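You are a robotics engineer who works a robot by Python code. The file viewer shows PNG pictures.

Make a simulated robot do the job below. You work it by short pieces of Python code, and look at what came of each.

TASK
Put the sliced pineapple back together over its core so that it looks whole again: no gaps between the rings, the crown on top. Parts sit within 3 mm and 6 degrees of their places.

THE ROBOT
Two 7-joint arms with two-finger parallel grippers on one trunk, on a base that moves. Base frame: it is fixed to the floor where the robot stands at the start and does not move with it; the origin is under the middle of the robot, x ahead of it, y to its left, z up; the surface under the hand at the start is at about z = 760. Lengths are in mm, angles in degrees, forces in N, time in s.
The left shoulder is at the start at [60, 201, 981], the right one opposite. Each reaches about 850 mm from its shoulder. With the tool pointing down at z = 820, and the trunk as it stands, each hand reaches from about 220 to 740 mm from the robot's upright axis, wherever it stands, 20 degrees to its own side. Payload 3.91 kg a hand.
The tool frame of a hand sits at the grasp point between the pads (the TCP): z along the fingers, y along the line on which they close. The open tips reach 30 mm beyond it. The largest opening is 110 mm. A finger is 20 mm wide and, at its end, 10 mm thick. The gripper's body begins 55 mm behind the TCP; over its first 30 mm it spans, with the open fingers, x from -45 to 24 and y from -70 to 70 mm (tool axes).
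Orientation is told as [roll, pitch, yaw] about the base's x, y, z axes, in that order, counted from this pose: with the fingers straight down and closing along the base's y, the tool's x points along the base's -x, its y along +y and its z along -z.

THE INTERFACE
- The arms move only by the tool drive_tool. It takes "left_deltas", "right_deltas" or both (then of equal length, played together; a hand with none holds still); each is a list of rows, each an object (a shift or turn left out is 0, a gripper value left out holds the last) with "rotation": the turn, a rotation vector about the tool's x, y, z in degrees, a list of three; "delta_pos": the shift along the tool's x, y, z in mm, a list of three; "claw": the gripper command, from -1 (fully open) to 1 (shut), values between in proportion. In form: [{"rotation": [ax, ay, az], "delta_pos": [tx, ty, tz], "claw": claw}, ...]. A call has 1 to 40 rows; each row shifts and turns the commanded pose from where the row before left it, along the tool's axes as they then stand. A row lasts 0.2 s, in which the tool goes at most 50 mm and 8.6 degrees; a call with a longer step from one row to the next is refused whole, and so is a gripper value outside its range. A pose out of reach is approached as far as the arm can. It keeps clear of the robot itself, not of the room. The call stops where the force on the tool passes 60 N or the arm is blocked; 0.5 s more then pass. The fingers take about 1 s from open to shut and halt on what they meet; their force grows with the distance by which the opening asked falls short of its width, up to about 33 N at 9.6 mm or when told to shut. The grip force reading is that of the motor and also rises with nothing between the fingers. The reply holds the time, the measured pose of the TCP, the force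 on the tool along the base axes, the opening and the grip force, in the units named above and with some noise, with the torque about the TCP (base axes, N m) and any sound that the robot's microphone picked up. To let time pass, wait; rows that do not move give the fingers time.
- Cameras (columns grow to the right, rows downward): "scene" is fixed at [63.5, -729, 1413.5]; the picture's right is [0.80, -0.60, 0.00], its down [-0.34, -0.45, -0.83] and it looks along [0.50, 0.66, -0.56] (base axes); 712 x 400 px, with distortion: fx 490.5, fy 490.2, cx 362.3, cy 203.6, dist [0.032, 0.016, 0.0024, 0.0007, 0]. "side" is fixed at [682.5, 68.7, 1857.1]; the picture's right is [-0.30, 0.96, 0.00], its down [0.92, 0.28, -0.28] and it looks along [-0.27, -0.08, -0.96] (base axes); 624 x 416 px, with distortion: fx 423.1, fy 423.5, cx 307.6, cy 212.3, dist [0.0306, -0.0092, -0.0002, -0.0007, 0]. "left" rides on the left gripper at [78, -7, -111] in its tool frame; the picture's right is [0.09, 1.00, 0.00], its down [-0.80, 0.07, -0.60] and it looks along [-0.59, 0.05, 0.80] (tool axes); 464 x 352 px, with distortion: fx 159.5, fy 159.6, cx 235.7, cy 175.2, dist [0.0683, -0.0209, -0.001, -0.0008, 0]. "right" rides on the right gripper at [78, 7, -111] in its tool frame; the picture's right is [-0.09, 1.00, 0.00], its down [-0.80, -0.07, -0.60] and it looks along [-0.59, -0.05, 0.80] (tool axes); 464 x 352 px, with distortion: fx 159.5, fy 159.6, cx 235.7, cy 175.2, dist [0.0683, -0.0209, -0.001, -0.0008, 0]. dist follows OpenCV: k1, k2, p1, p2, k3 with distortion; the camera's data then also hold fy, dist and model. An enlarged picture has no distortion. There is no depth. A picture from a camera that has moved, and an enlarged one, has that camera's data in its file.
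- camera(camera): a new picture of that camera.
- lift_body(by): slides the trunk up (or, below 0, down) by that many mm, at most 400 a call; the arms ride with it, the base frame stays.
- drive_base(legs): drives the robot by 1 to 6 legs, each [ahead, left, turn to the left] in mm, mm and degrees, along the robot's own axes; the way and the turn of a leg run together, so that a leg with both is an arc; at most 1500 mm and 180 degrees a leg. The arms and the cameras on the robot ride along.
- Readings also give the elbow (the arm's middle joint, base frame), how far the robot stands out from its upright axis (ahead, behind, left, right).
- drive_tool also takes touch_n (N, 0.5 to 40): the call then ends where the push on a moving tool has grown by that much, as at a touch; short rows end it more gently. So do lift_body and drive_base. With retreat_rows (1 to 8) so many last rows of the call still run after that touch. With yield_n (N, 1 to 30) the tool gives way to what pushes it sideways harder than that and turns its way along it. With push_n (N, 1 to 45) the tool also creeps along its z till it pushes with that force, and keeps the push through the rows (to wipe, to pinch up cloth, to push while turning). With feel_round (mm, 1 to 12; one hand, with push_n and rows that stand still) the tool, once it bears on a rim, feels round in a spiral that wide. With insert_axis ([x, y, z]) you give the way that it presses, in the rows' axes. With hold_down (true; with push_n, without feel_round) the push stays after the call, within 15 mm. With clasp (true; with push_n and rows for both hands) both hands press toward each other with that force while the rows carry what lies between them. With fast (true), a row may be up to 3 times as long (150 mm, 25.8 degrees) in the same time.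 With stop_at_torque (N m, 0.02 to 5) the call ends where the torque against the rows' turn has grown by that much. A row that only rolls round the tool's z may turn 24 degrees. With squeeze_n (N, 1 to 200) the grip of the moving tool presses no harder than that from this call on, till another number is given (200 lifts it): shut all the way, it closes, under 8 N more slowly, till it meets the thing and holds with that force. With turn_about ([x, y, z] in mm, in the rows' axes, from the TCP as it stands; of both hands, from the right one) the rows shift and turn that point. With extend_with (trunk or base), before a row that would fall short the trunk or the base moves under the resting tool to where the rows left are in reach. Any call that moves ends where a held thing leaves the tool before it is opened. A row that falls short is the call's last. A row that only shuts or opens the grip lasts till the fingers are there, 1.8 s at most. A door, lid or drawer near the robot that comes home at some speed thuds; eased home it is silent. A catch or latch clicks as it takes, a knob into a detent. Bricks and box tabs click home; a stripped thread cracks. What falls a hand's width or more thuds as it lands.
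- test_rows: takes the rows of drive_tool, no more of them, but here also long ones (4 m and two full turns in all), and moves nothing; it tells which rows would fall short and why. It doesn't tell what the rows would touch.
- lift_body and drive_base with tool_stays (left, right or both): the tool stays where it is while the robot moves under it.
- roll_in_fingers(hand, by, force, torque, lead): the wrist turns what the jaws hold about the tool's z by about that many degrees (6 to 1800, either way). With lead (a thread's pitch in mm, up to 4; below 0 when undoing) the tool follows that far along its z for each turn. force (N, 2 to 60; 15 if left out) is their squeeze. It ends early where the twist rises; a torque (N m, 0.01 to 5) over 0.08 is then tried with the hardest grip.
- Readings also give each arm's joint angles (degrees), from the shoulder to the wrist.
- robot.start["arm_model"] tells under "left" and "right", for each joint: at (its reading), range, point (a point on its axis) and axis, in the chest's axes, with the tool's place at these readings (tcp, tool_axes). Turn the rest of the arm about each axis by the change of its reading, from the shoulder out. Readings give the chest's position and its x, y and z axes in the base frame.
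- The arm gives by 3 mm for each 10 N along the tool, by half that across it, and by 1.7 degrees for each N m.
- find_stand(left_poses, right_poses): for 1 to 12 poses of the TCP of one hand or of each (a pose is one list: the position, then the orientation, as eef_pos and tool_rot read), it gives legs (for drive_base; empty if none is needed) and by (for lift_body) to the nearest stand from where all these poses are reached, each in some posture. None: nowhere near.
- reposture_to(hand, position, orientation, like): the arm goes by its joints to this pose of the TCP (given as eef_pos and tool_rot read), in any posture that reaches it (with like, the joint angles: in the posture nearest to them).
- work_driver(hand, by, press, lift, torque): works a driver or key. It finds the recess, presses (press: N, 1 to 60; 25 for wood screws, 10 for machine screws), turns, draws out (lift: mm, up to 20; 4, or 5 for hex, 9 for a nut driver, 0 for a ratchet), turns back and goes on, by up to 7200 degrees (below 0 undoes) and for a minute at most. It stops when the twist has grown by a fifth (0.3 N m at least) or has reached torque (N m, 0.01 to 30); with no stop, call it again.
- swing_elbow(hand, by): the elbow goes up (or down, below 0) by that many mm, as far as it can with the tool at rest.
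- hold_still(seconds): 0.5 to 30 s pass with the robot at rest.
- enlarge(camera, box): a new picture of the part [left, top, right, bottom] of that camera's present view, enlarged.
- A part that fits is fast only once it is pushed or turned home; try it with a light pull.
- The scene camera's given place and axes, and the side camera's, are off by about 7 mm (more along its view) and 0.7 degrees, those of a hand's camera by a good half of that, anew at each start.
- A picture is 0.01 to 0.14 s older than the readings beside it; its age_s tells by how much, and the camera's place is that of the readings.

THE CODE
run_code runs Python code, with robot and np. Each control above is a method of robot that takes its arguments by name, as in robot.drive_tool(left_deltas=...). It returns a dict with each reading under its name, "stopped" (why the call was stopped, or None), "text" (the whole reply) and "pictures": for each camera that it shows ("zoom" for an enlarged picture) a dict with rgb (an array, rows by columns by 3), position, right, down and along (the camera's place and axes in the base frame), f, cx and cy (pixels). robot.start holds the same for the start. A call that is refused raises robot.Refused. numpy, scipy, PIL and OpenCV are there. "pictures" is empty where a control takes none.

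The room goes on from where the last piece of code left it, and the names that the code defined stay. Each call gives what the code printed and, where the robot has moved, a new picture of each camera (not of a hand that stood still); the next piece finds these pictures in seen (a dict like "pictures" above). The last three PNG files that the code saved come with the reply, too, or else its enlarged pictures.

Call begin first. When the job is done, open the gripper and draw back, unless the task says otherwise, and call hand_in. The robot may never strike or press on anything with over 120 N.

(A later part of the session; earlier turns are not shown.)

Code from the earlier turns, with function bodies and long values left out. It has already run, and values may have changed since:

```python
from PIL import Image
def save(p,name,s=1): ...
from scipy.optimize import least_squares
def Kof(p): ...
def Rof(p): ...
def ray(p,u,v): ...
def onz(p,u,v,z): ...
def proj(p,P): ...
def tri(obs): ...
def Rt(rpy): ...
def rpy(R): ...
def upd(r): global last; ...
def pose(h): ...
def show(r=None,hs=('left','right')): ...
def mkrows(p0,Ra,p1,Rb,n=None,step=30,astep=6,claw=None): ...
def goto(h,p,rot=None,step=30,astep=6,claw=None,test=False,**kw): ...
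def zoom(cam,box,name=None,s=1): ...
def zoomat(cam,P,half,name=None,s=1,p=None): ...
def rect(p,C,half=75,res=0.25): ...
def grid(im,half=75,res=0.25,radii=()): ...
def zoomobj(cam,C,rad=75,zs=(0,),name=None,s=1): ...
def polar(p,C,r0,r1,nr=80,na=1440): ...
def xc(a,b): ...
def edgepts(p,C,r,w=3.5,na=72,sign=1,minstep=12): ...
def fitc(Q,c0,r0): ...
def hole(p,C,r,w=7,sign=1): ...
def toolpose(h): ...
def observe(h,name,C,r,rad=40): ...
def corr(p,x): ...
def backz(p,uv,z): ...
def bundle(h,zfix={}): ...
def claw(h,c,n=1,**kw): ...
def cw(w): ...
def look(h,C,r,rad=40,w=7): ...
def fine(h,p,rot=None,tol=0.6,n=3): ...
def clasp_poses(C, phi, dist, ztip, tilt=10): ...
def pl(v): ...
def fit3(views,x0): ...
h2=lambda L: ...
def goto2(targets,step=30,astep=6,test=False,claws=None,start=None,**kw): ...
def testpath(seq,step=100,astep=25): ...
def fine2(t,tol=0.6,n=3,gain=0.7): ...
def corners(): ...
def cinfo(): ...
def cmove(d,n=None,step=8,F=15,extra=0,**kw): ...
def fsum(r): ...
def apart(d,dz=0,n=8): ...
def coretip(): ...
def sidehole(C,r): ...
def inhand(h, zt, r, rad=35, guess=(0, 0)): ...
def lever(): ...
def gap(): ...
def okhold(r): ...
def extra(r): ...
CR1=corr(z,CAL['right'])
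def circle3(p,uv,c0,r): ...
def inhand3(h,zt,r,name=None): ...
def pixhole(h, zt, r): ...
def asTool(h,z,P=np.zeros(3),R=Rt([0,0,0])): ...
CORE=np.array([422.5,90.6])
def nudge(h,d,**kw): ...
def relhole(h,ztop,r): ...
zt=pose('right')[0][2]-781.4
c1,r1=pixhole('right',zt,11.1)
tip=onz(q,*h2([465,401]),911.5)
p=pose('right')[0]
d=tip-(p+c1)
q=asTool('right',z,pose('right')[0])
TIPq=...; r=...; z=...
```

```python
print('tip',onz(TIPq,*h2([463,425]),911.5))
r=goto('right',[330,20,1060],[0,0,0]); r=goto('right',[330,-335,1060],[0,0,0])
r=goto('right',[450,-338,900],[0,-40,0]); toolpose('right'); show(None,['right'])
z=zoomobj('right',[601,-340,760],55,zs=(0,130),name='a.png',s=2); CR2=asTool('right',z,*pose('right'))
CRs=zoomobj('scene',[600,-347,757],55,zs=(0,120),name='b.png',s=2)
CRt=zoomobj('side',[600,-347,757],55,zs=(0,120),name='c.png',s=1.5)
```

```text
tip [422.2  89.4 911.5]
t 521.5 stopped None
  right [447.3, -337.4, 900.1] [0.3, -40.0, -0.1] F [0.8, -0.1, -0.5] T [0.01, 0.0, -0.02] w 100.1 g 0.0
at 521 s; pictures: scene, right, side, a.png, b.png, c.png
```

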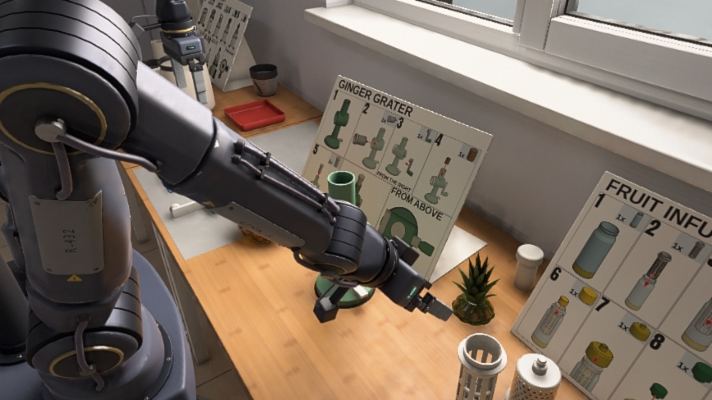

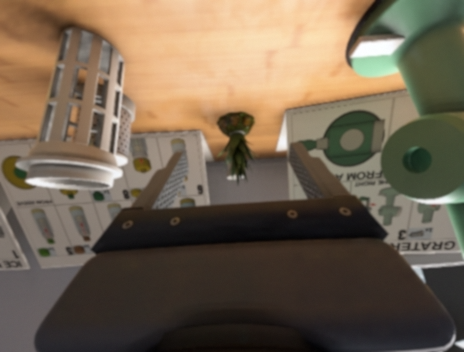

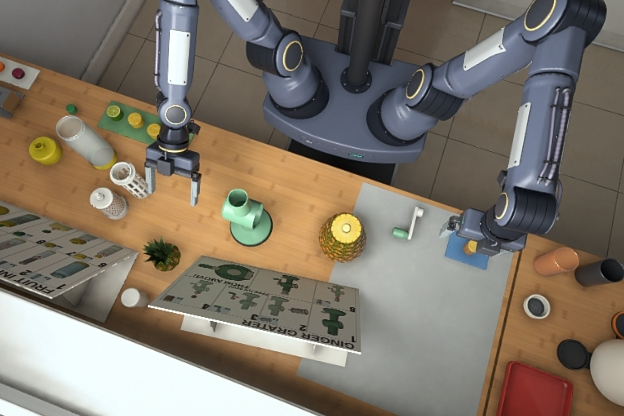

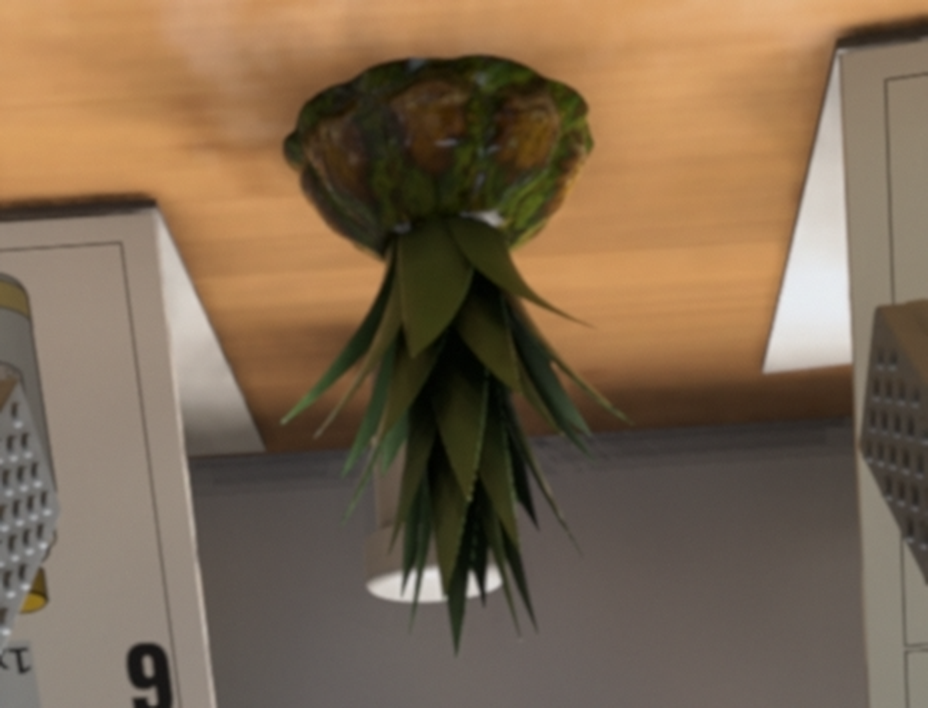

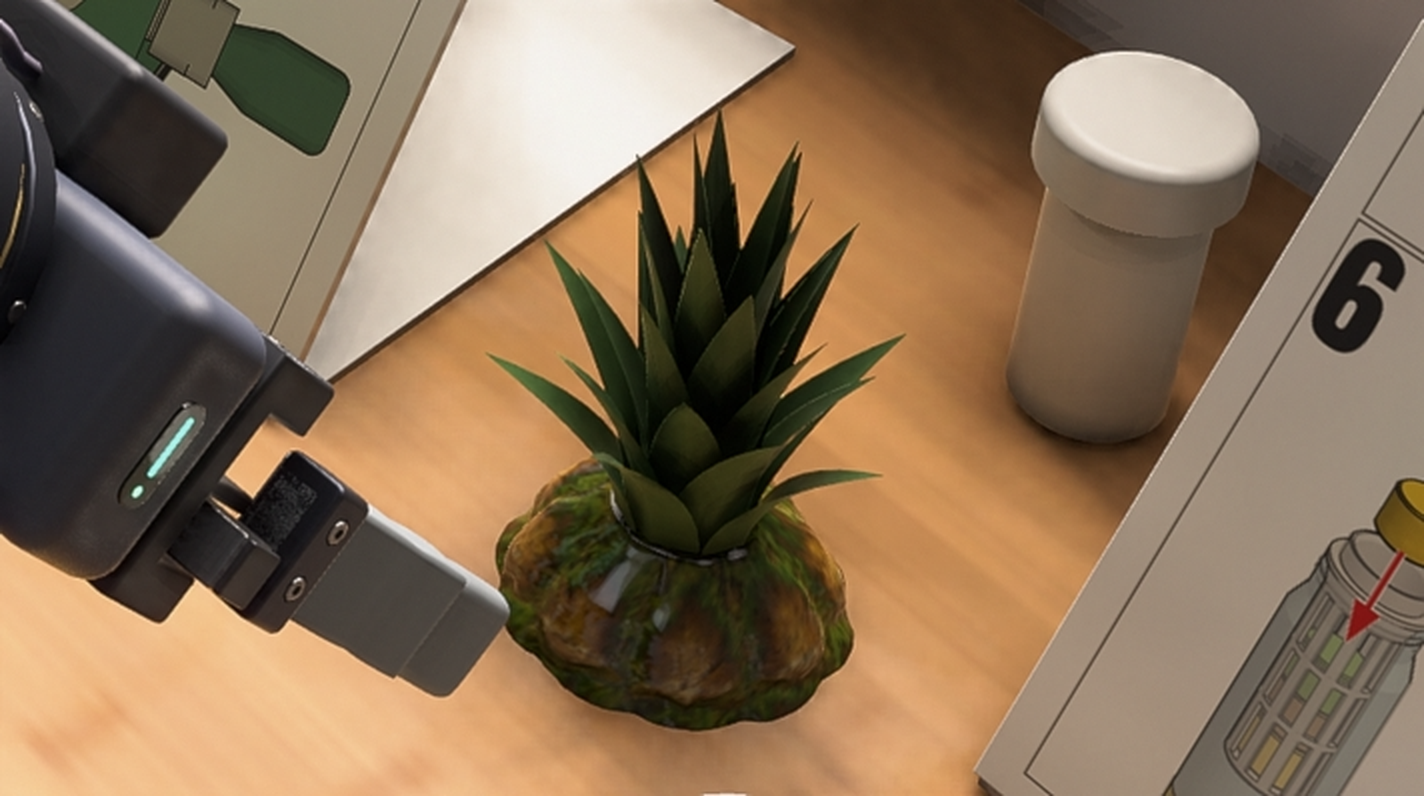

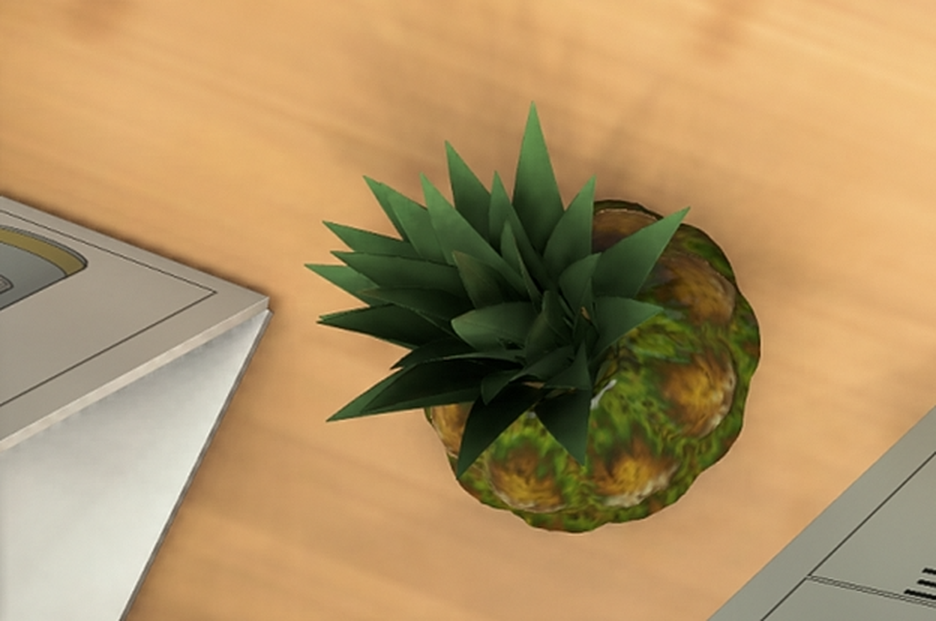

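```python
for nm,p,uv in (('CR2',CR2,[(284,150),(303,103),(370,66),(420,57),(480,55),(525,63),(580,95),(594,140)]),('CR1',CR1,[(333,232),(348,185),(375,160),(420,135),(480,133),(530,155),(570,195),(580,238)])):
    Q=backz(p,h2(uv),760.5); print(nm,fitc(Q,[601,-340],34)[0])
Q=backz(CRt,np.array([(610,200),(700,232),(755,310),(760,350),(740,435),(690,495),(580,532),(525,522),(460,480),(425,415)])/1.5,757); print('side',fitc(Q,[601,-340],34)[0])
def onx(p,uv,x):
    o,w=ray(p,*uv); return o+w*(x-o[0])/w[0]
for nm,uv in (('neck L',(388,252)),('neck R',(512,243)),('top',(457,658)),('top2',(538,632)),('leafL',(280,422)),('leafR',(635,425)),('mid L',(405,450)),('mid R',(520,450))):
    print(nm,onx(CR2,h2(uv),601))
print('board corners',onz(CR2,*h2((155,203)),760.5),onz(CR2,*h2((838,40)),760.5))
print('top by scene',tri([(CRs,719/2,112/2),(CRt,410/1.5,345/1.5)]))
```

```text
CR2 [ 595.7 -339.7   37.2]
CR1 [ 600.2 -339.7   37.6]
side [ 597.5 -344.8   37.5]
neck L [ 601.  -353.7  783.3]
neck R [ 601.  -323.8  783.5]
top [ 601.  -342.5  883.4]
top2 [ 601.  -324.2  878.7]
leafL [ 601.  -380.8  824.8]
leafR [ 601.  -298.6  831.8]
mid L [ 601.  -351.8  833.9]
mid R [ 601.  -325.3  835.9]
board corners [ 608.6 -412.9  760.5] [ 565.6 -251.8  760.5]
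top by scene (array([ 612.5, -334.1,  877.6]), [2.0, 2.0])
at 521 s; pictures: none, as the robot has not moved
```

```python
r=goto('right',[470,-338,960],[0,0,0]); r=goto('right',[599,-340,950],[0,0,0],step=15); toolpose('right'); show(None,['right'])
z=zoomobj('right',[599,-340,760],50,zs=(0,100),name='a.png',s=2); CR3=asTool('right',z,*pose('right'))
Image.fromarray(grid(rect(CR3,[599,-340,760.5],50,0.15),50,0.15,(37,))).save('b.png')
zoomobj('scene',[600,-347,850],100,zs=(-90,190),name='c.png',s=1.5)
```

```text
t 526.2 stopped None
  right [597.6, -340.3, 949.0] [0.0, -0.1, 0.1] F [0.5, -0.2, 0.5] T [-0.01, 0.02, 0.02] w 100.1 g 0.0
at 526 s; pictures: scene, right, side, a.png, b.png, c.png
```

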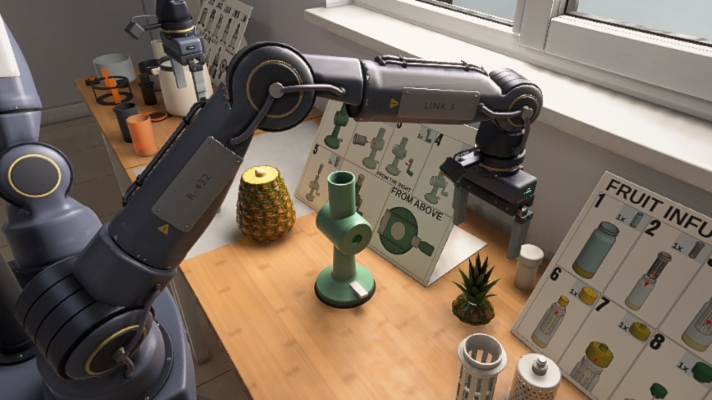

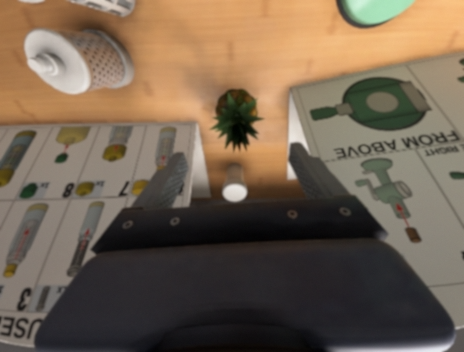

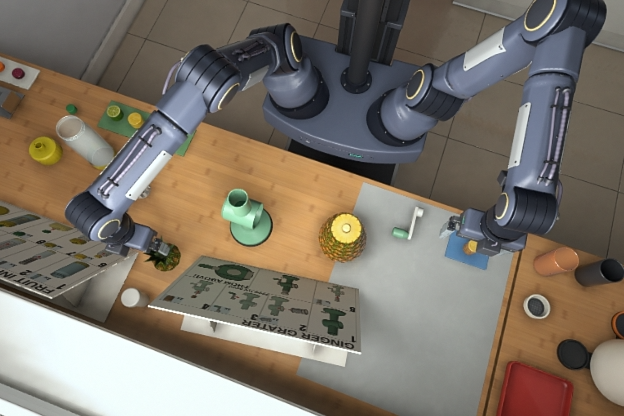

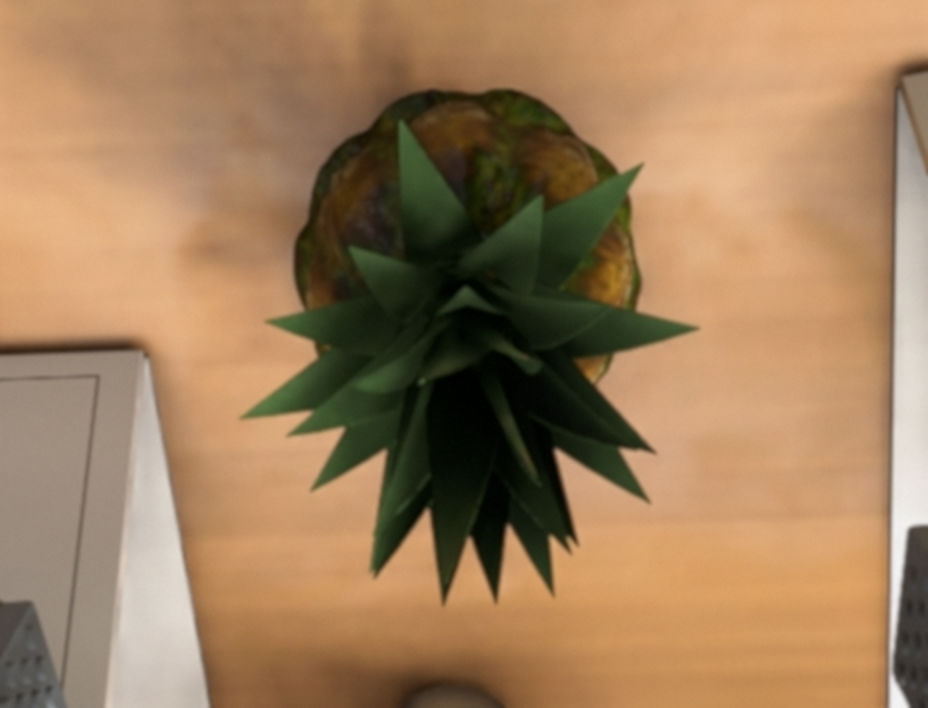

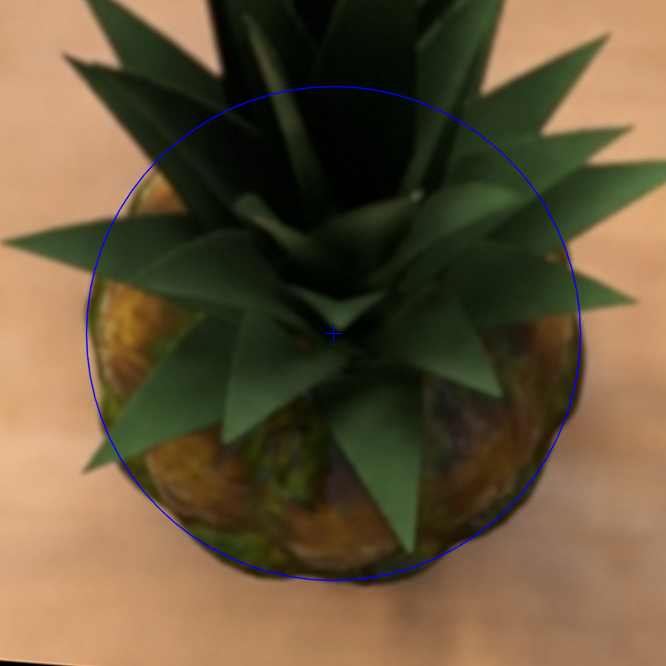

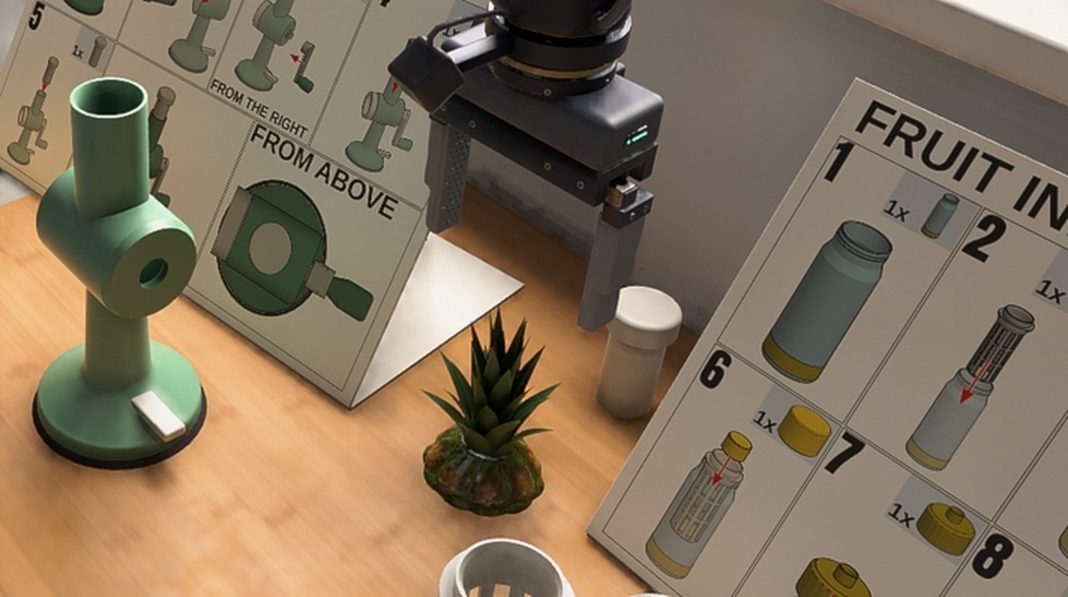

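```python
r=nudge('right',[0.8,0,-55],step=8,touch_n=4); show(r,['right'])
if not r['stopped']:
    r=nudge('right',[0,0,-56],step=3,touch_n=3); show(r,['right'])
upd(robot.hold_still(seconds=0.5))
CB=zoom('right',[180,80,300,175],'a.png',2)
zoomobj('scene',[600,-347,800],60,zs=(-45,110),name='b.png',s=1.5)
```

```text
t 528.8 stopped None
  right [600.6, -341.1, 894.6] [0.0, -0.1, 0.1] F [0.5, 0.4, 0.4] T [0.02, -0.04, -0.01] w 100.1 g 0.1
t 533.0 stopped None
  right [599.8, -341.8, 838.3] [0.0, -0.1, 0.1] F [0.2, -0.7, -1.1] T [0.01, 0.02, 0.01] w 100.1 g 0.1
at 534 s; pictures: scene, right, side, a.png, b.png
```

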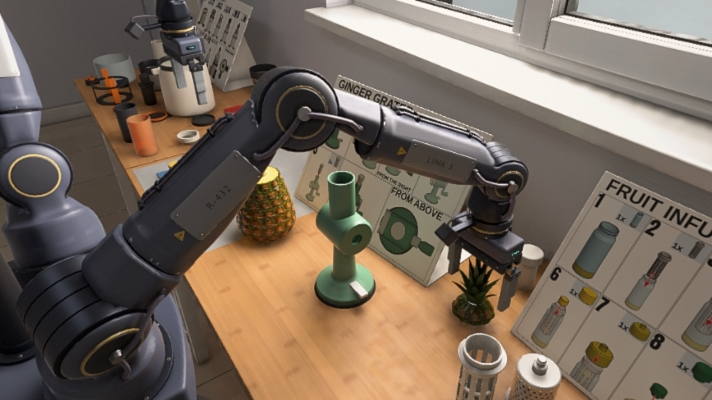

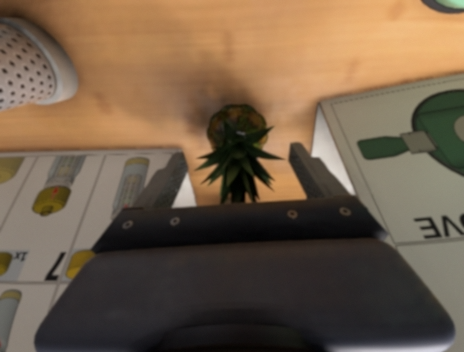

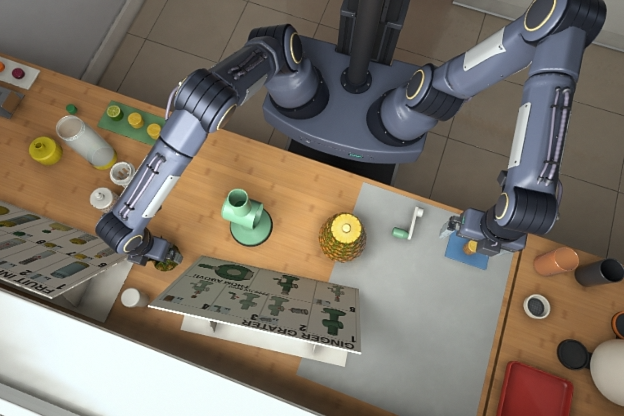

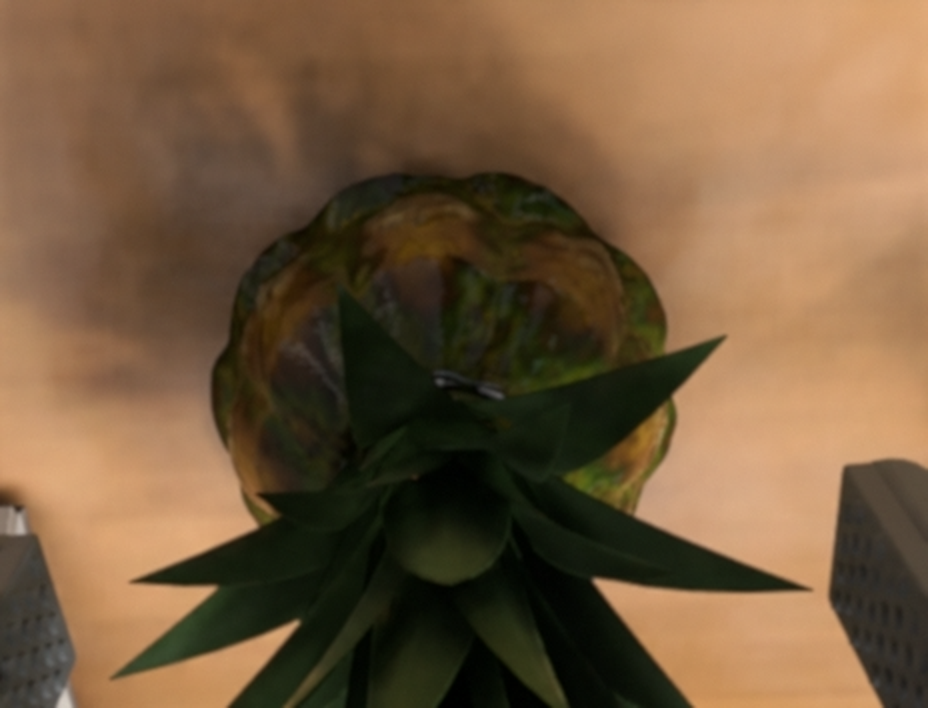

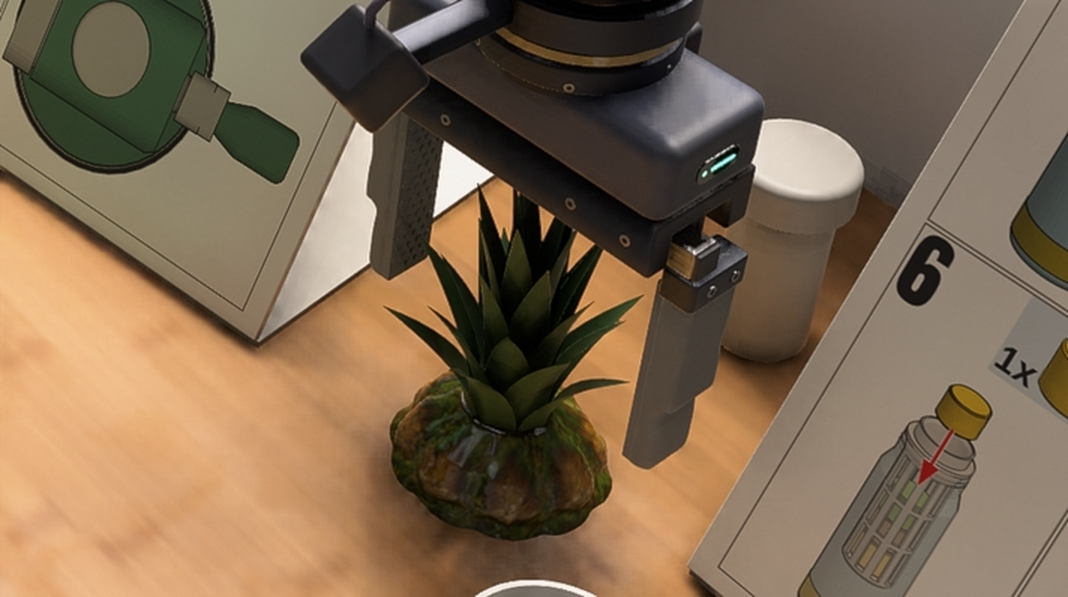

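```python
RIM=[(212,395),(238,290),(275,242),(345,190),(400,173),(490,172),(555,195),(630,255),(666,330),(676,415)]
zc=pose('right')[0][2]-760.5
qq=asTool('right',CB); x,res=fitc(backz(qq,h2(RIM),-zc),[0,0],37); print('cap rel',x,np.round(res,1),zc)
r=nudge('right',[x[0],x[1]-0.6,0]); 
CB0=zoom('right',[180,80,300,175])
for w in (70,55,44,34,24,14):
    r=claw('right',cw(w),squeeze_n=14); r=upd(robot.hold_still(seconds=0.5)); show(r,['right'])
    if r['right_gripper_force']>4: break
CB1=zoom('right',[180,80,300,175],'a.png',2)
zoomobj('scene',[600,-347,800],60,zs=(-45,110),name='b.png',s=1.5)
```

```text
cap rel [-0.7  1.5 37.3] [ 0.   0.  -0.2  0.  -0.   0.1 -0.   0.1 -0.4  0. ] 77.89999999999998
t 536.8 stopped None
  right [598.4, -340.0, 837.9] [-0.3, 0.1, 0.4] F [-0.3, 0.1, -0.5] T [0.02, 0.02, 0.0] w 75.7 g 12.3
at 537 s; pictures: scene, right, side, a.png, b.png
```

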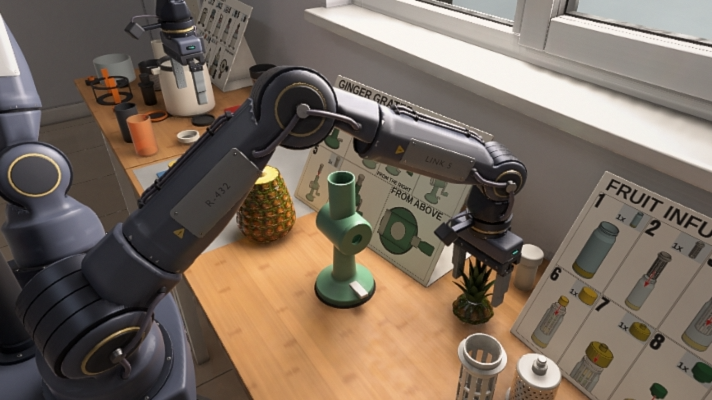

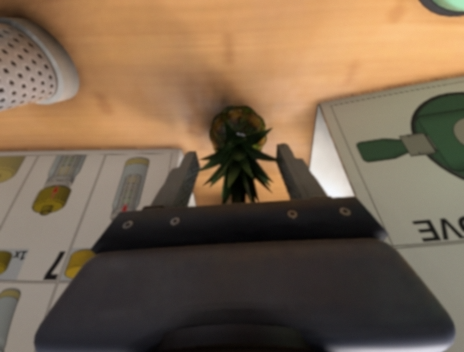

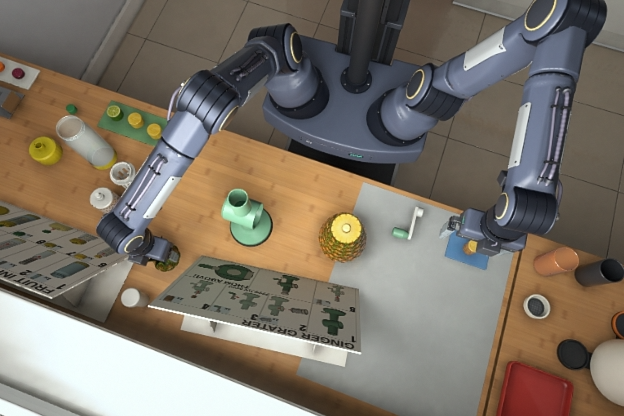

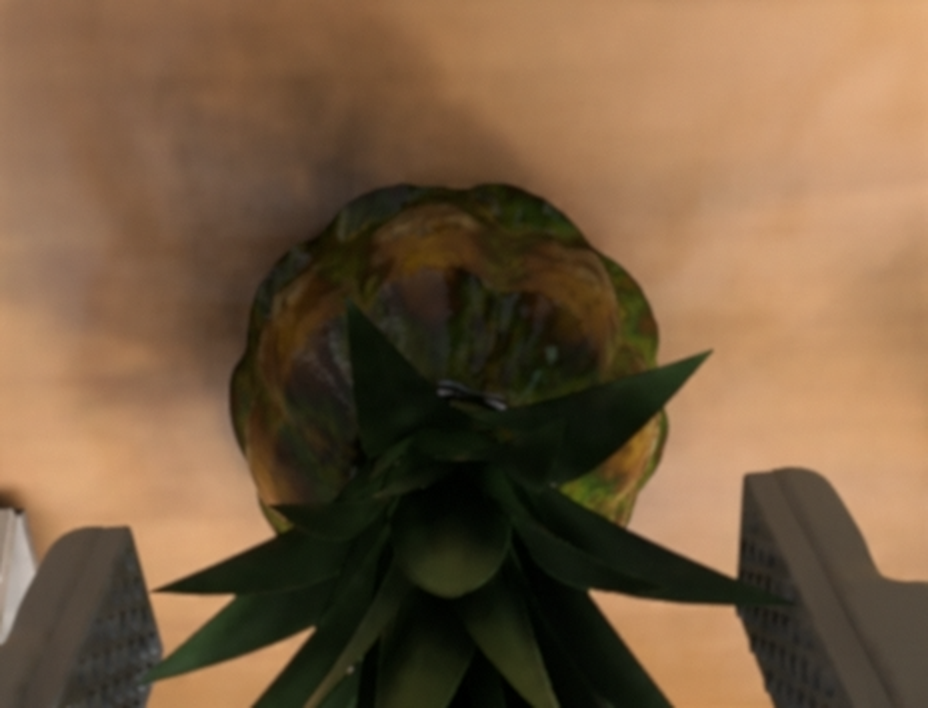

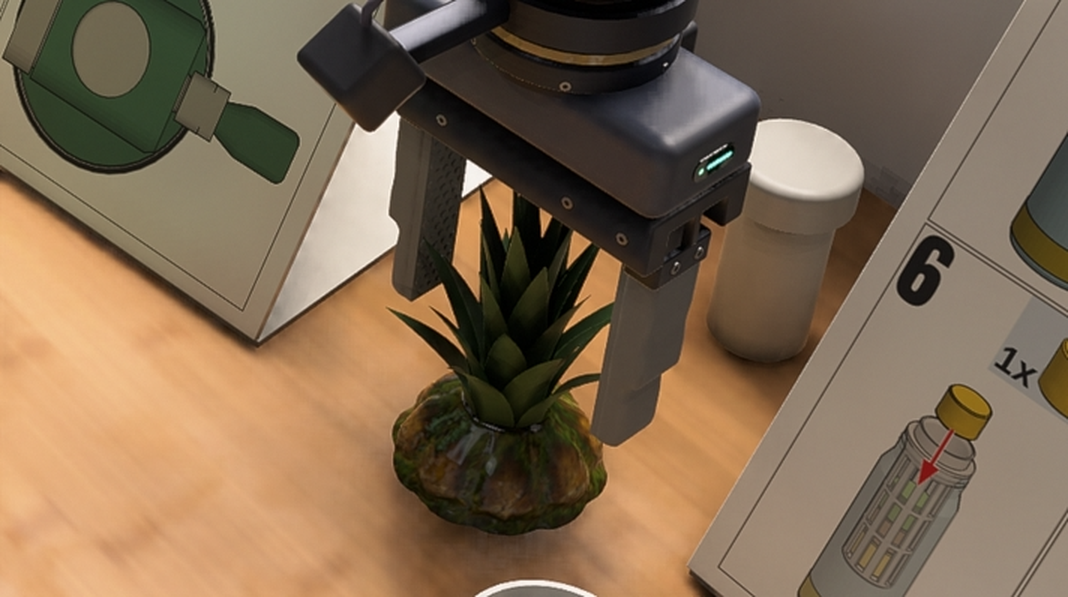

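```python
r=nudge('right',[0,0,20],step=3); r=upd(robot.hold_still(seconds=1.5)); show(r,['right'])
CB2=zoom('right',[180,80,300,175],'a.png',2)
zoomobj('scene',[600,-347,820],60,zs=(-45,110),name='b.png',s=1.5)
zoomobj('side',[600,-347,800],70,zs=(-25,60),name='c.png',s=1.5)
```

```text
t 540.1 stopped None
  right [598.6, -339.9, 859.7] [-0.3, 0.1, 0.4] F [0.0, -0.8, -1.9] T [0.01, 0.01, 0.0] w 75.6 g 12.4
at 540 s; pictures: scene, right, side, a.png, b.png, c.png
```

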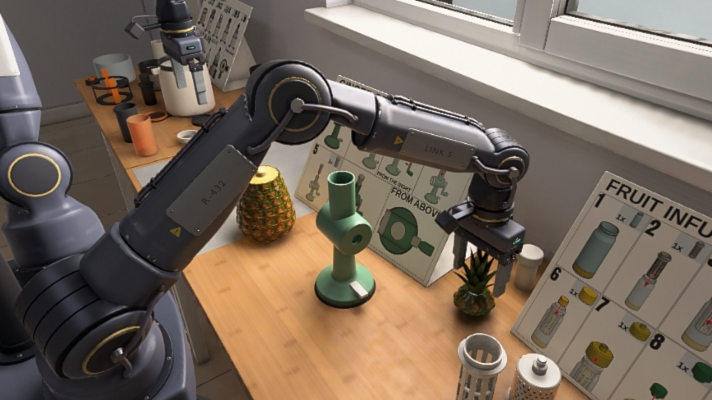

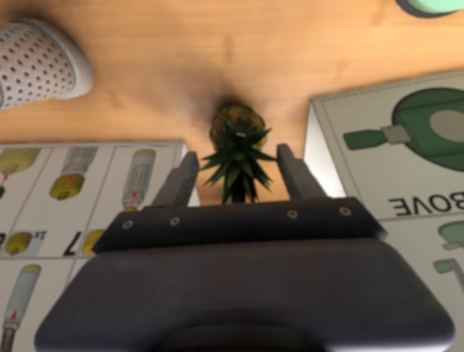

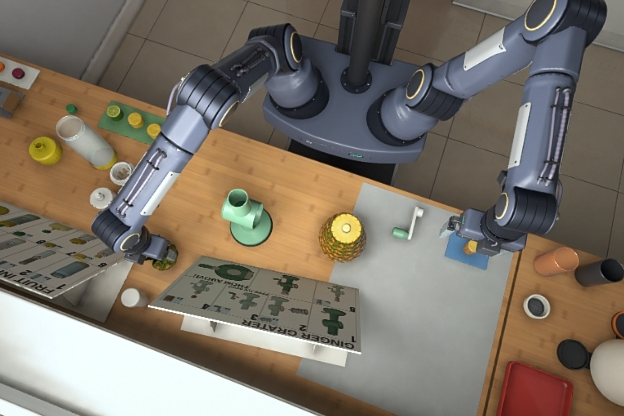

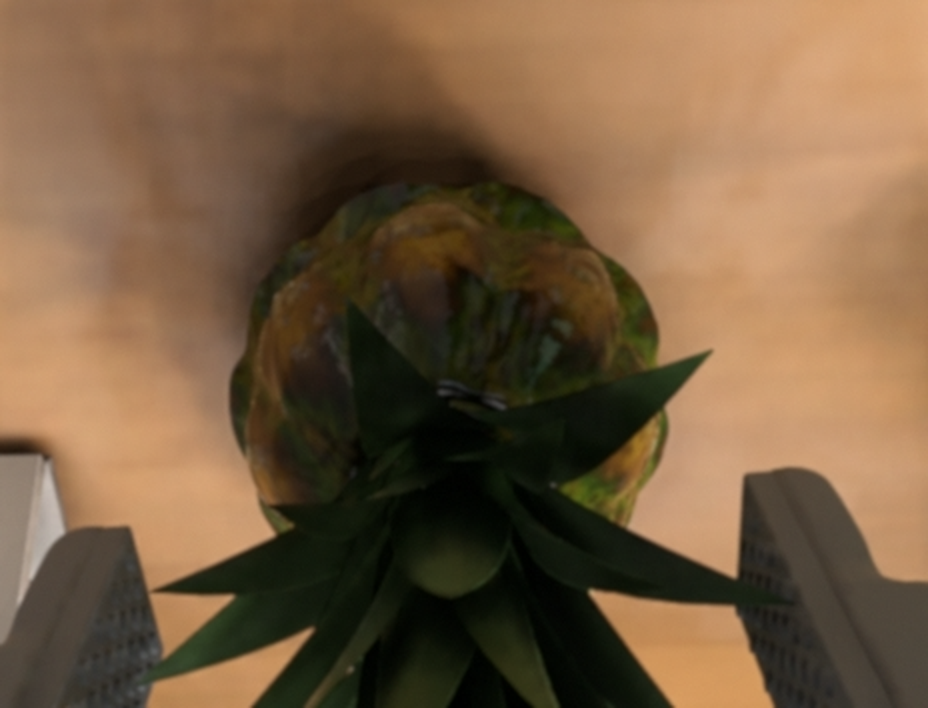

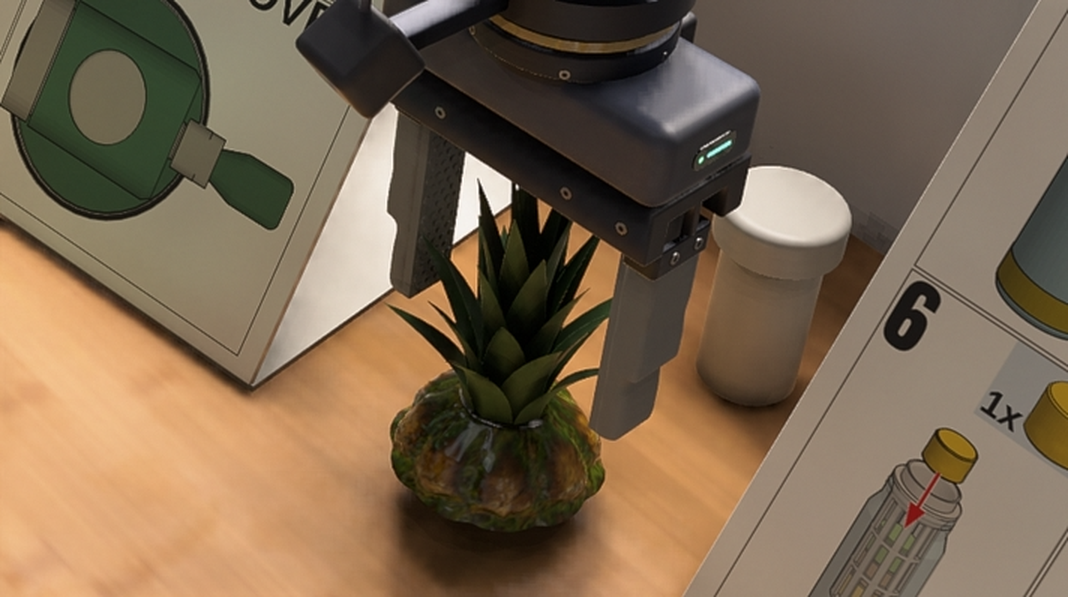

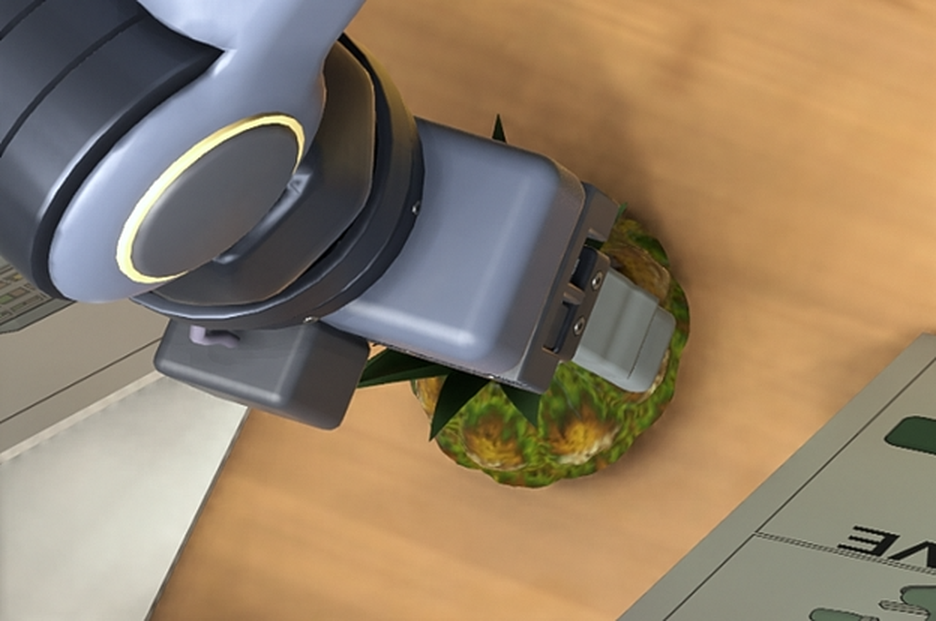

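```python
RIM2=[(230,402),(255,298),(290,252),(357,198),(407,183),(492,182),(553,205),(623,265),(658,340),(668,425)]
zc=77.5; qq=asTool('right',CB2); Q=backz(qq,h2(RIM2),-zc)
s=least_squares(lambda x:np.hypot(Q[:,0]-x[0],(Q[:,1]-x[1])/x[2])-37.3,[0,0,0.95]); print('cap',np.round(s.x,2),np.round(s.fun,1)); capoff=s.x[:2]
r=goto('right',[450,-335,862],[0,0,0],step=12)
r=goto('right',[310,-300,862],[0,0,0],step=12)
r=goto('right',[300,-20,862],[0,0,0],step=14); show(r,['right'])
r=goto('right',[300,0,1002],[0,0,0],step=14)
t=goto('right',[CORE[0]+62,CORE[1],1002],[0,0,0],test=True)
r=goto('right',[CORE[0]+62,CORE[1],1002],[0,0,0],step=12); upd(robot.hold_still(seconds=0.8)); show(None,['right'])
CB3=zoom('right',[180,80,300,175],'a.png',2)
z=zoomobj('right',[CORE[0],CORE[1],905],42,name='b.png',s=2); q=asTool('right',z,pose('right')[0],Rt([0,0,0]))
zoomobj('scene',[450,CORE[1],920],80,zs=(-70,70),name='c.png',s=1.5)
```

```text
cap [0.7 2.2 0.9] [ 0.2  0.  -0.4  0.2 -0.   0.1  0.   0.1 -0.3  0.2]
t 551.6 stopped None
  right [299.5, -17.1, 861.8] [0.1, 0.4, -0.1] F [0.0, 0.0, -1.3] T [-0.02, -0.02, 0.01] w 75.6 g 12.2
every row is in reach
t 559.2 stopped None
  right [482.7, 90.3, 1001.1] [0.0, -0.2, 0.5] F [0.4, -0.3, -1.3] T [0.0, -0.02, 0.04] w 75.6 g 12.3
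at 559 s; pictures: scene, right, side, a.png, b.png, c.png
```

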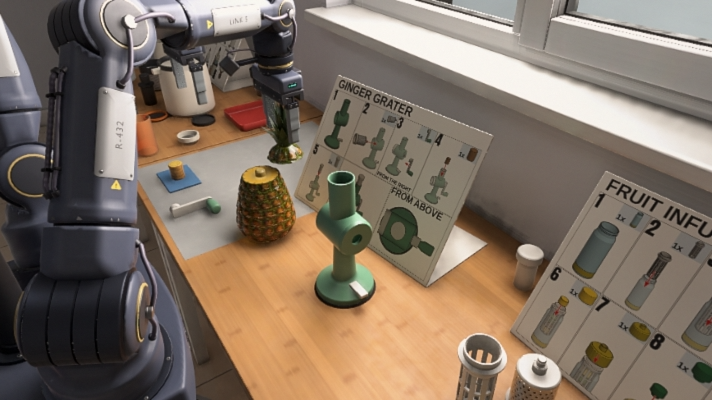

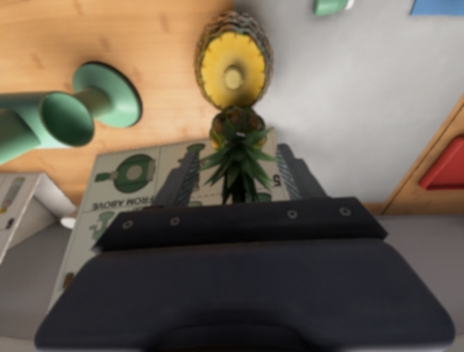

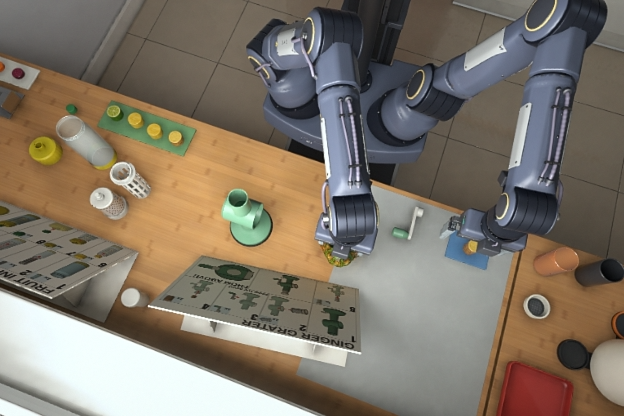

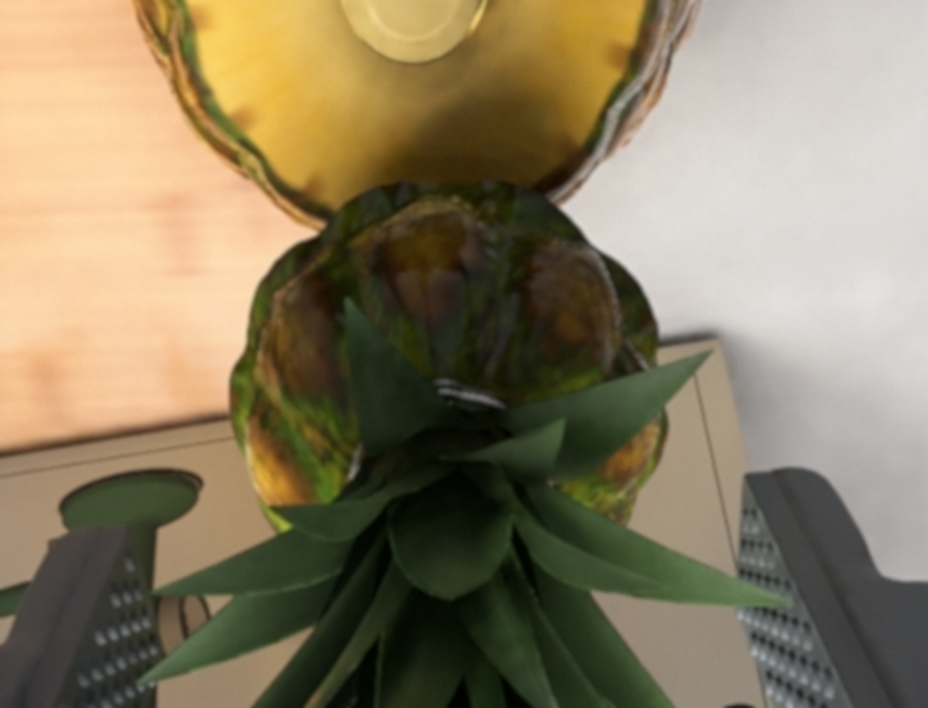

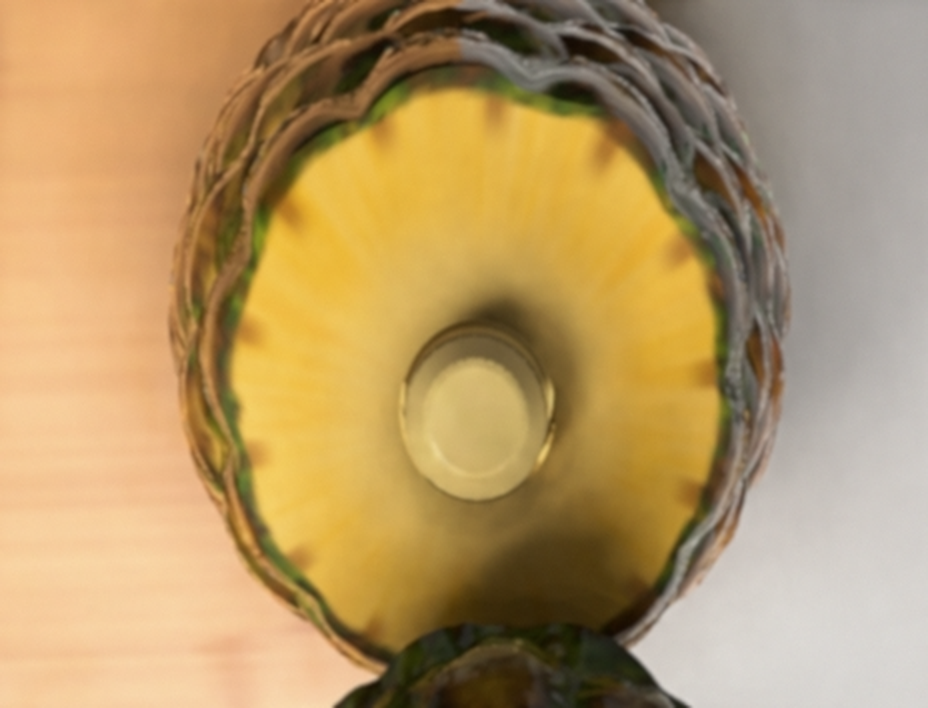

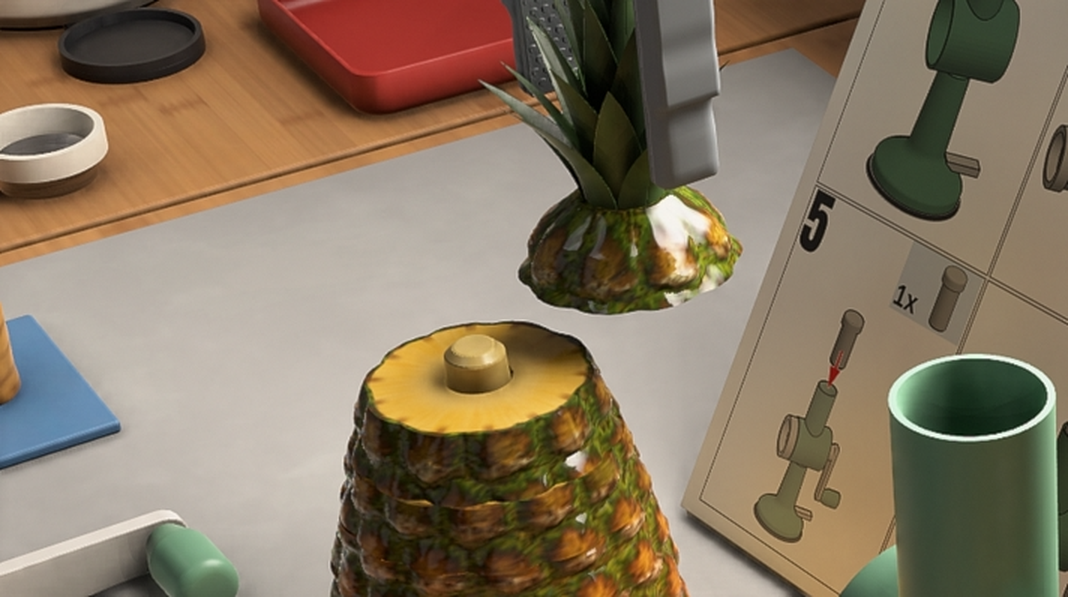

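```python
tip=onz(q,*h2([474,417]),911.5); p=pose('right')[0]; d=tip[:2]-(p[:2]+capoff+[-0.2,0]); print(tip,d)
r=nudge('right',[d[0],d[1],0],step=10); upd(robot.hold_still(seconds=0.5)); show(None,['right'])
r=nudge('right',[0,0,-8],step=1.5,touch_n=3); upd(robot.hold_still(seconds=0.5)); show(r,['right'])
zoomobj('scene',[CORE[0],CORE[1],910],60,zs=(-40,60),name='a.png',s=1.5)
r=nudge('right',[0,0,-21],step=0.8,touch_n=3.5); upd(robot.hold_still(seconds=0.5)); show(r,['right']); show(None,['right'])
zoomobj('scene',[CORE[0],CORE[1],910],60,zs=(-40,60),name='b.png',s=1.5)
CB4=zoom('right',[180,80,300,175],'c.png',2)
```

```text
[422.5  91.5 911.5] [-60.7  -1. ]
t 561.4 stopped None
  right [421.4, 88.0, 1000.9] [0.0, -0.2, 0.5] F [-0.1, 0.8, -1.0] T [-0.04, -0.03, -0.01] w 75.6 g 12.1
t 563.1 stopped None
  right [421.4, 89.1, 993.7] [0.0, -0.2, 0.5] F [0.4, -0.1, -0.7] T [-0.03, 0.02, 0.0] w 75.6 g 11.7
t 568.7 stopped stopped in row 23 (right hand): the force on the tool changed by as much as was asked; the commanded pose now lies on the row's line, as far along as the tool got
  right [421.1, 89.3, 979.5] [0.0, -0.2, 0.5] F [-0.2, 0.0, 1.1] T [-0.1, -0.02, -0.01] w 75.7 g 12.7
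t 569.2 stopped None
  right [421.1, 89.3, 979.5] [-0.1, -0.2, 0.5] F [-0.3, 0.4, 0.6] T [-0.07, 0.01, 0.0] w 75.7 g 12.4
at 569 s; pictures: scene, right, side, a.png, b.png, c.png
```

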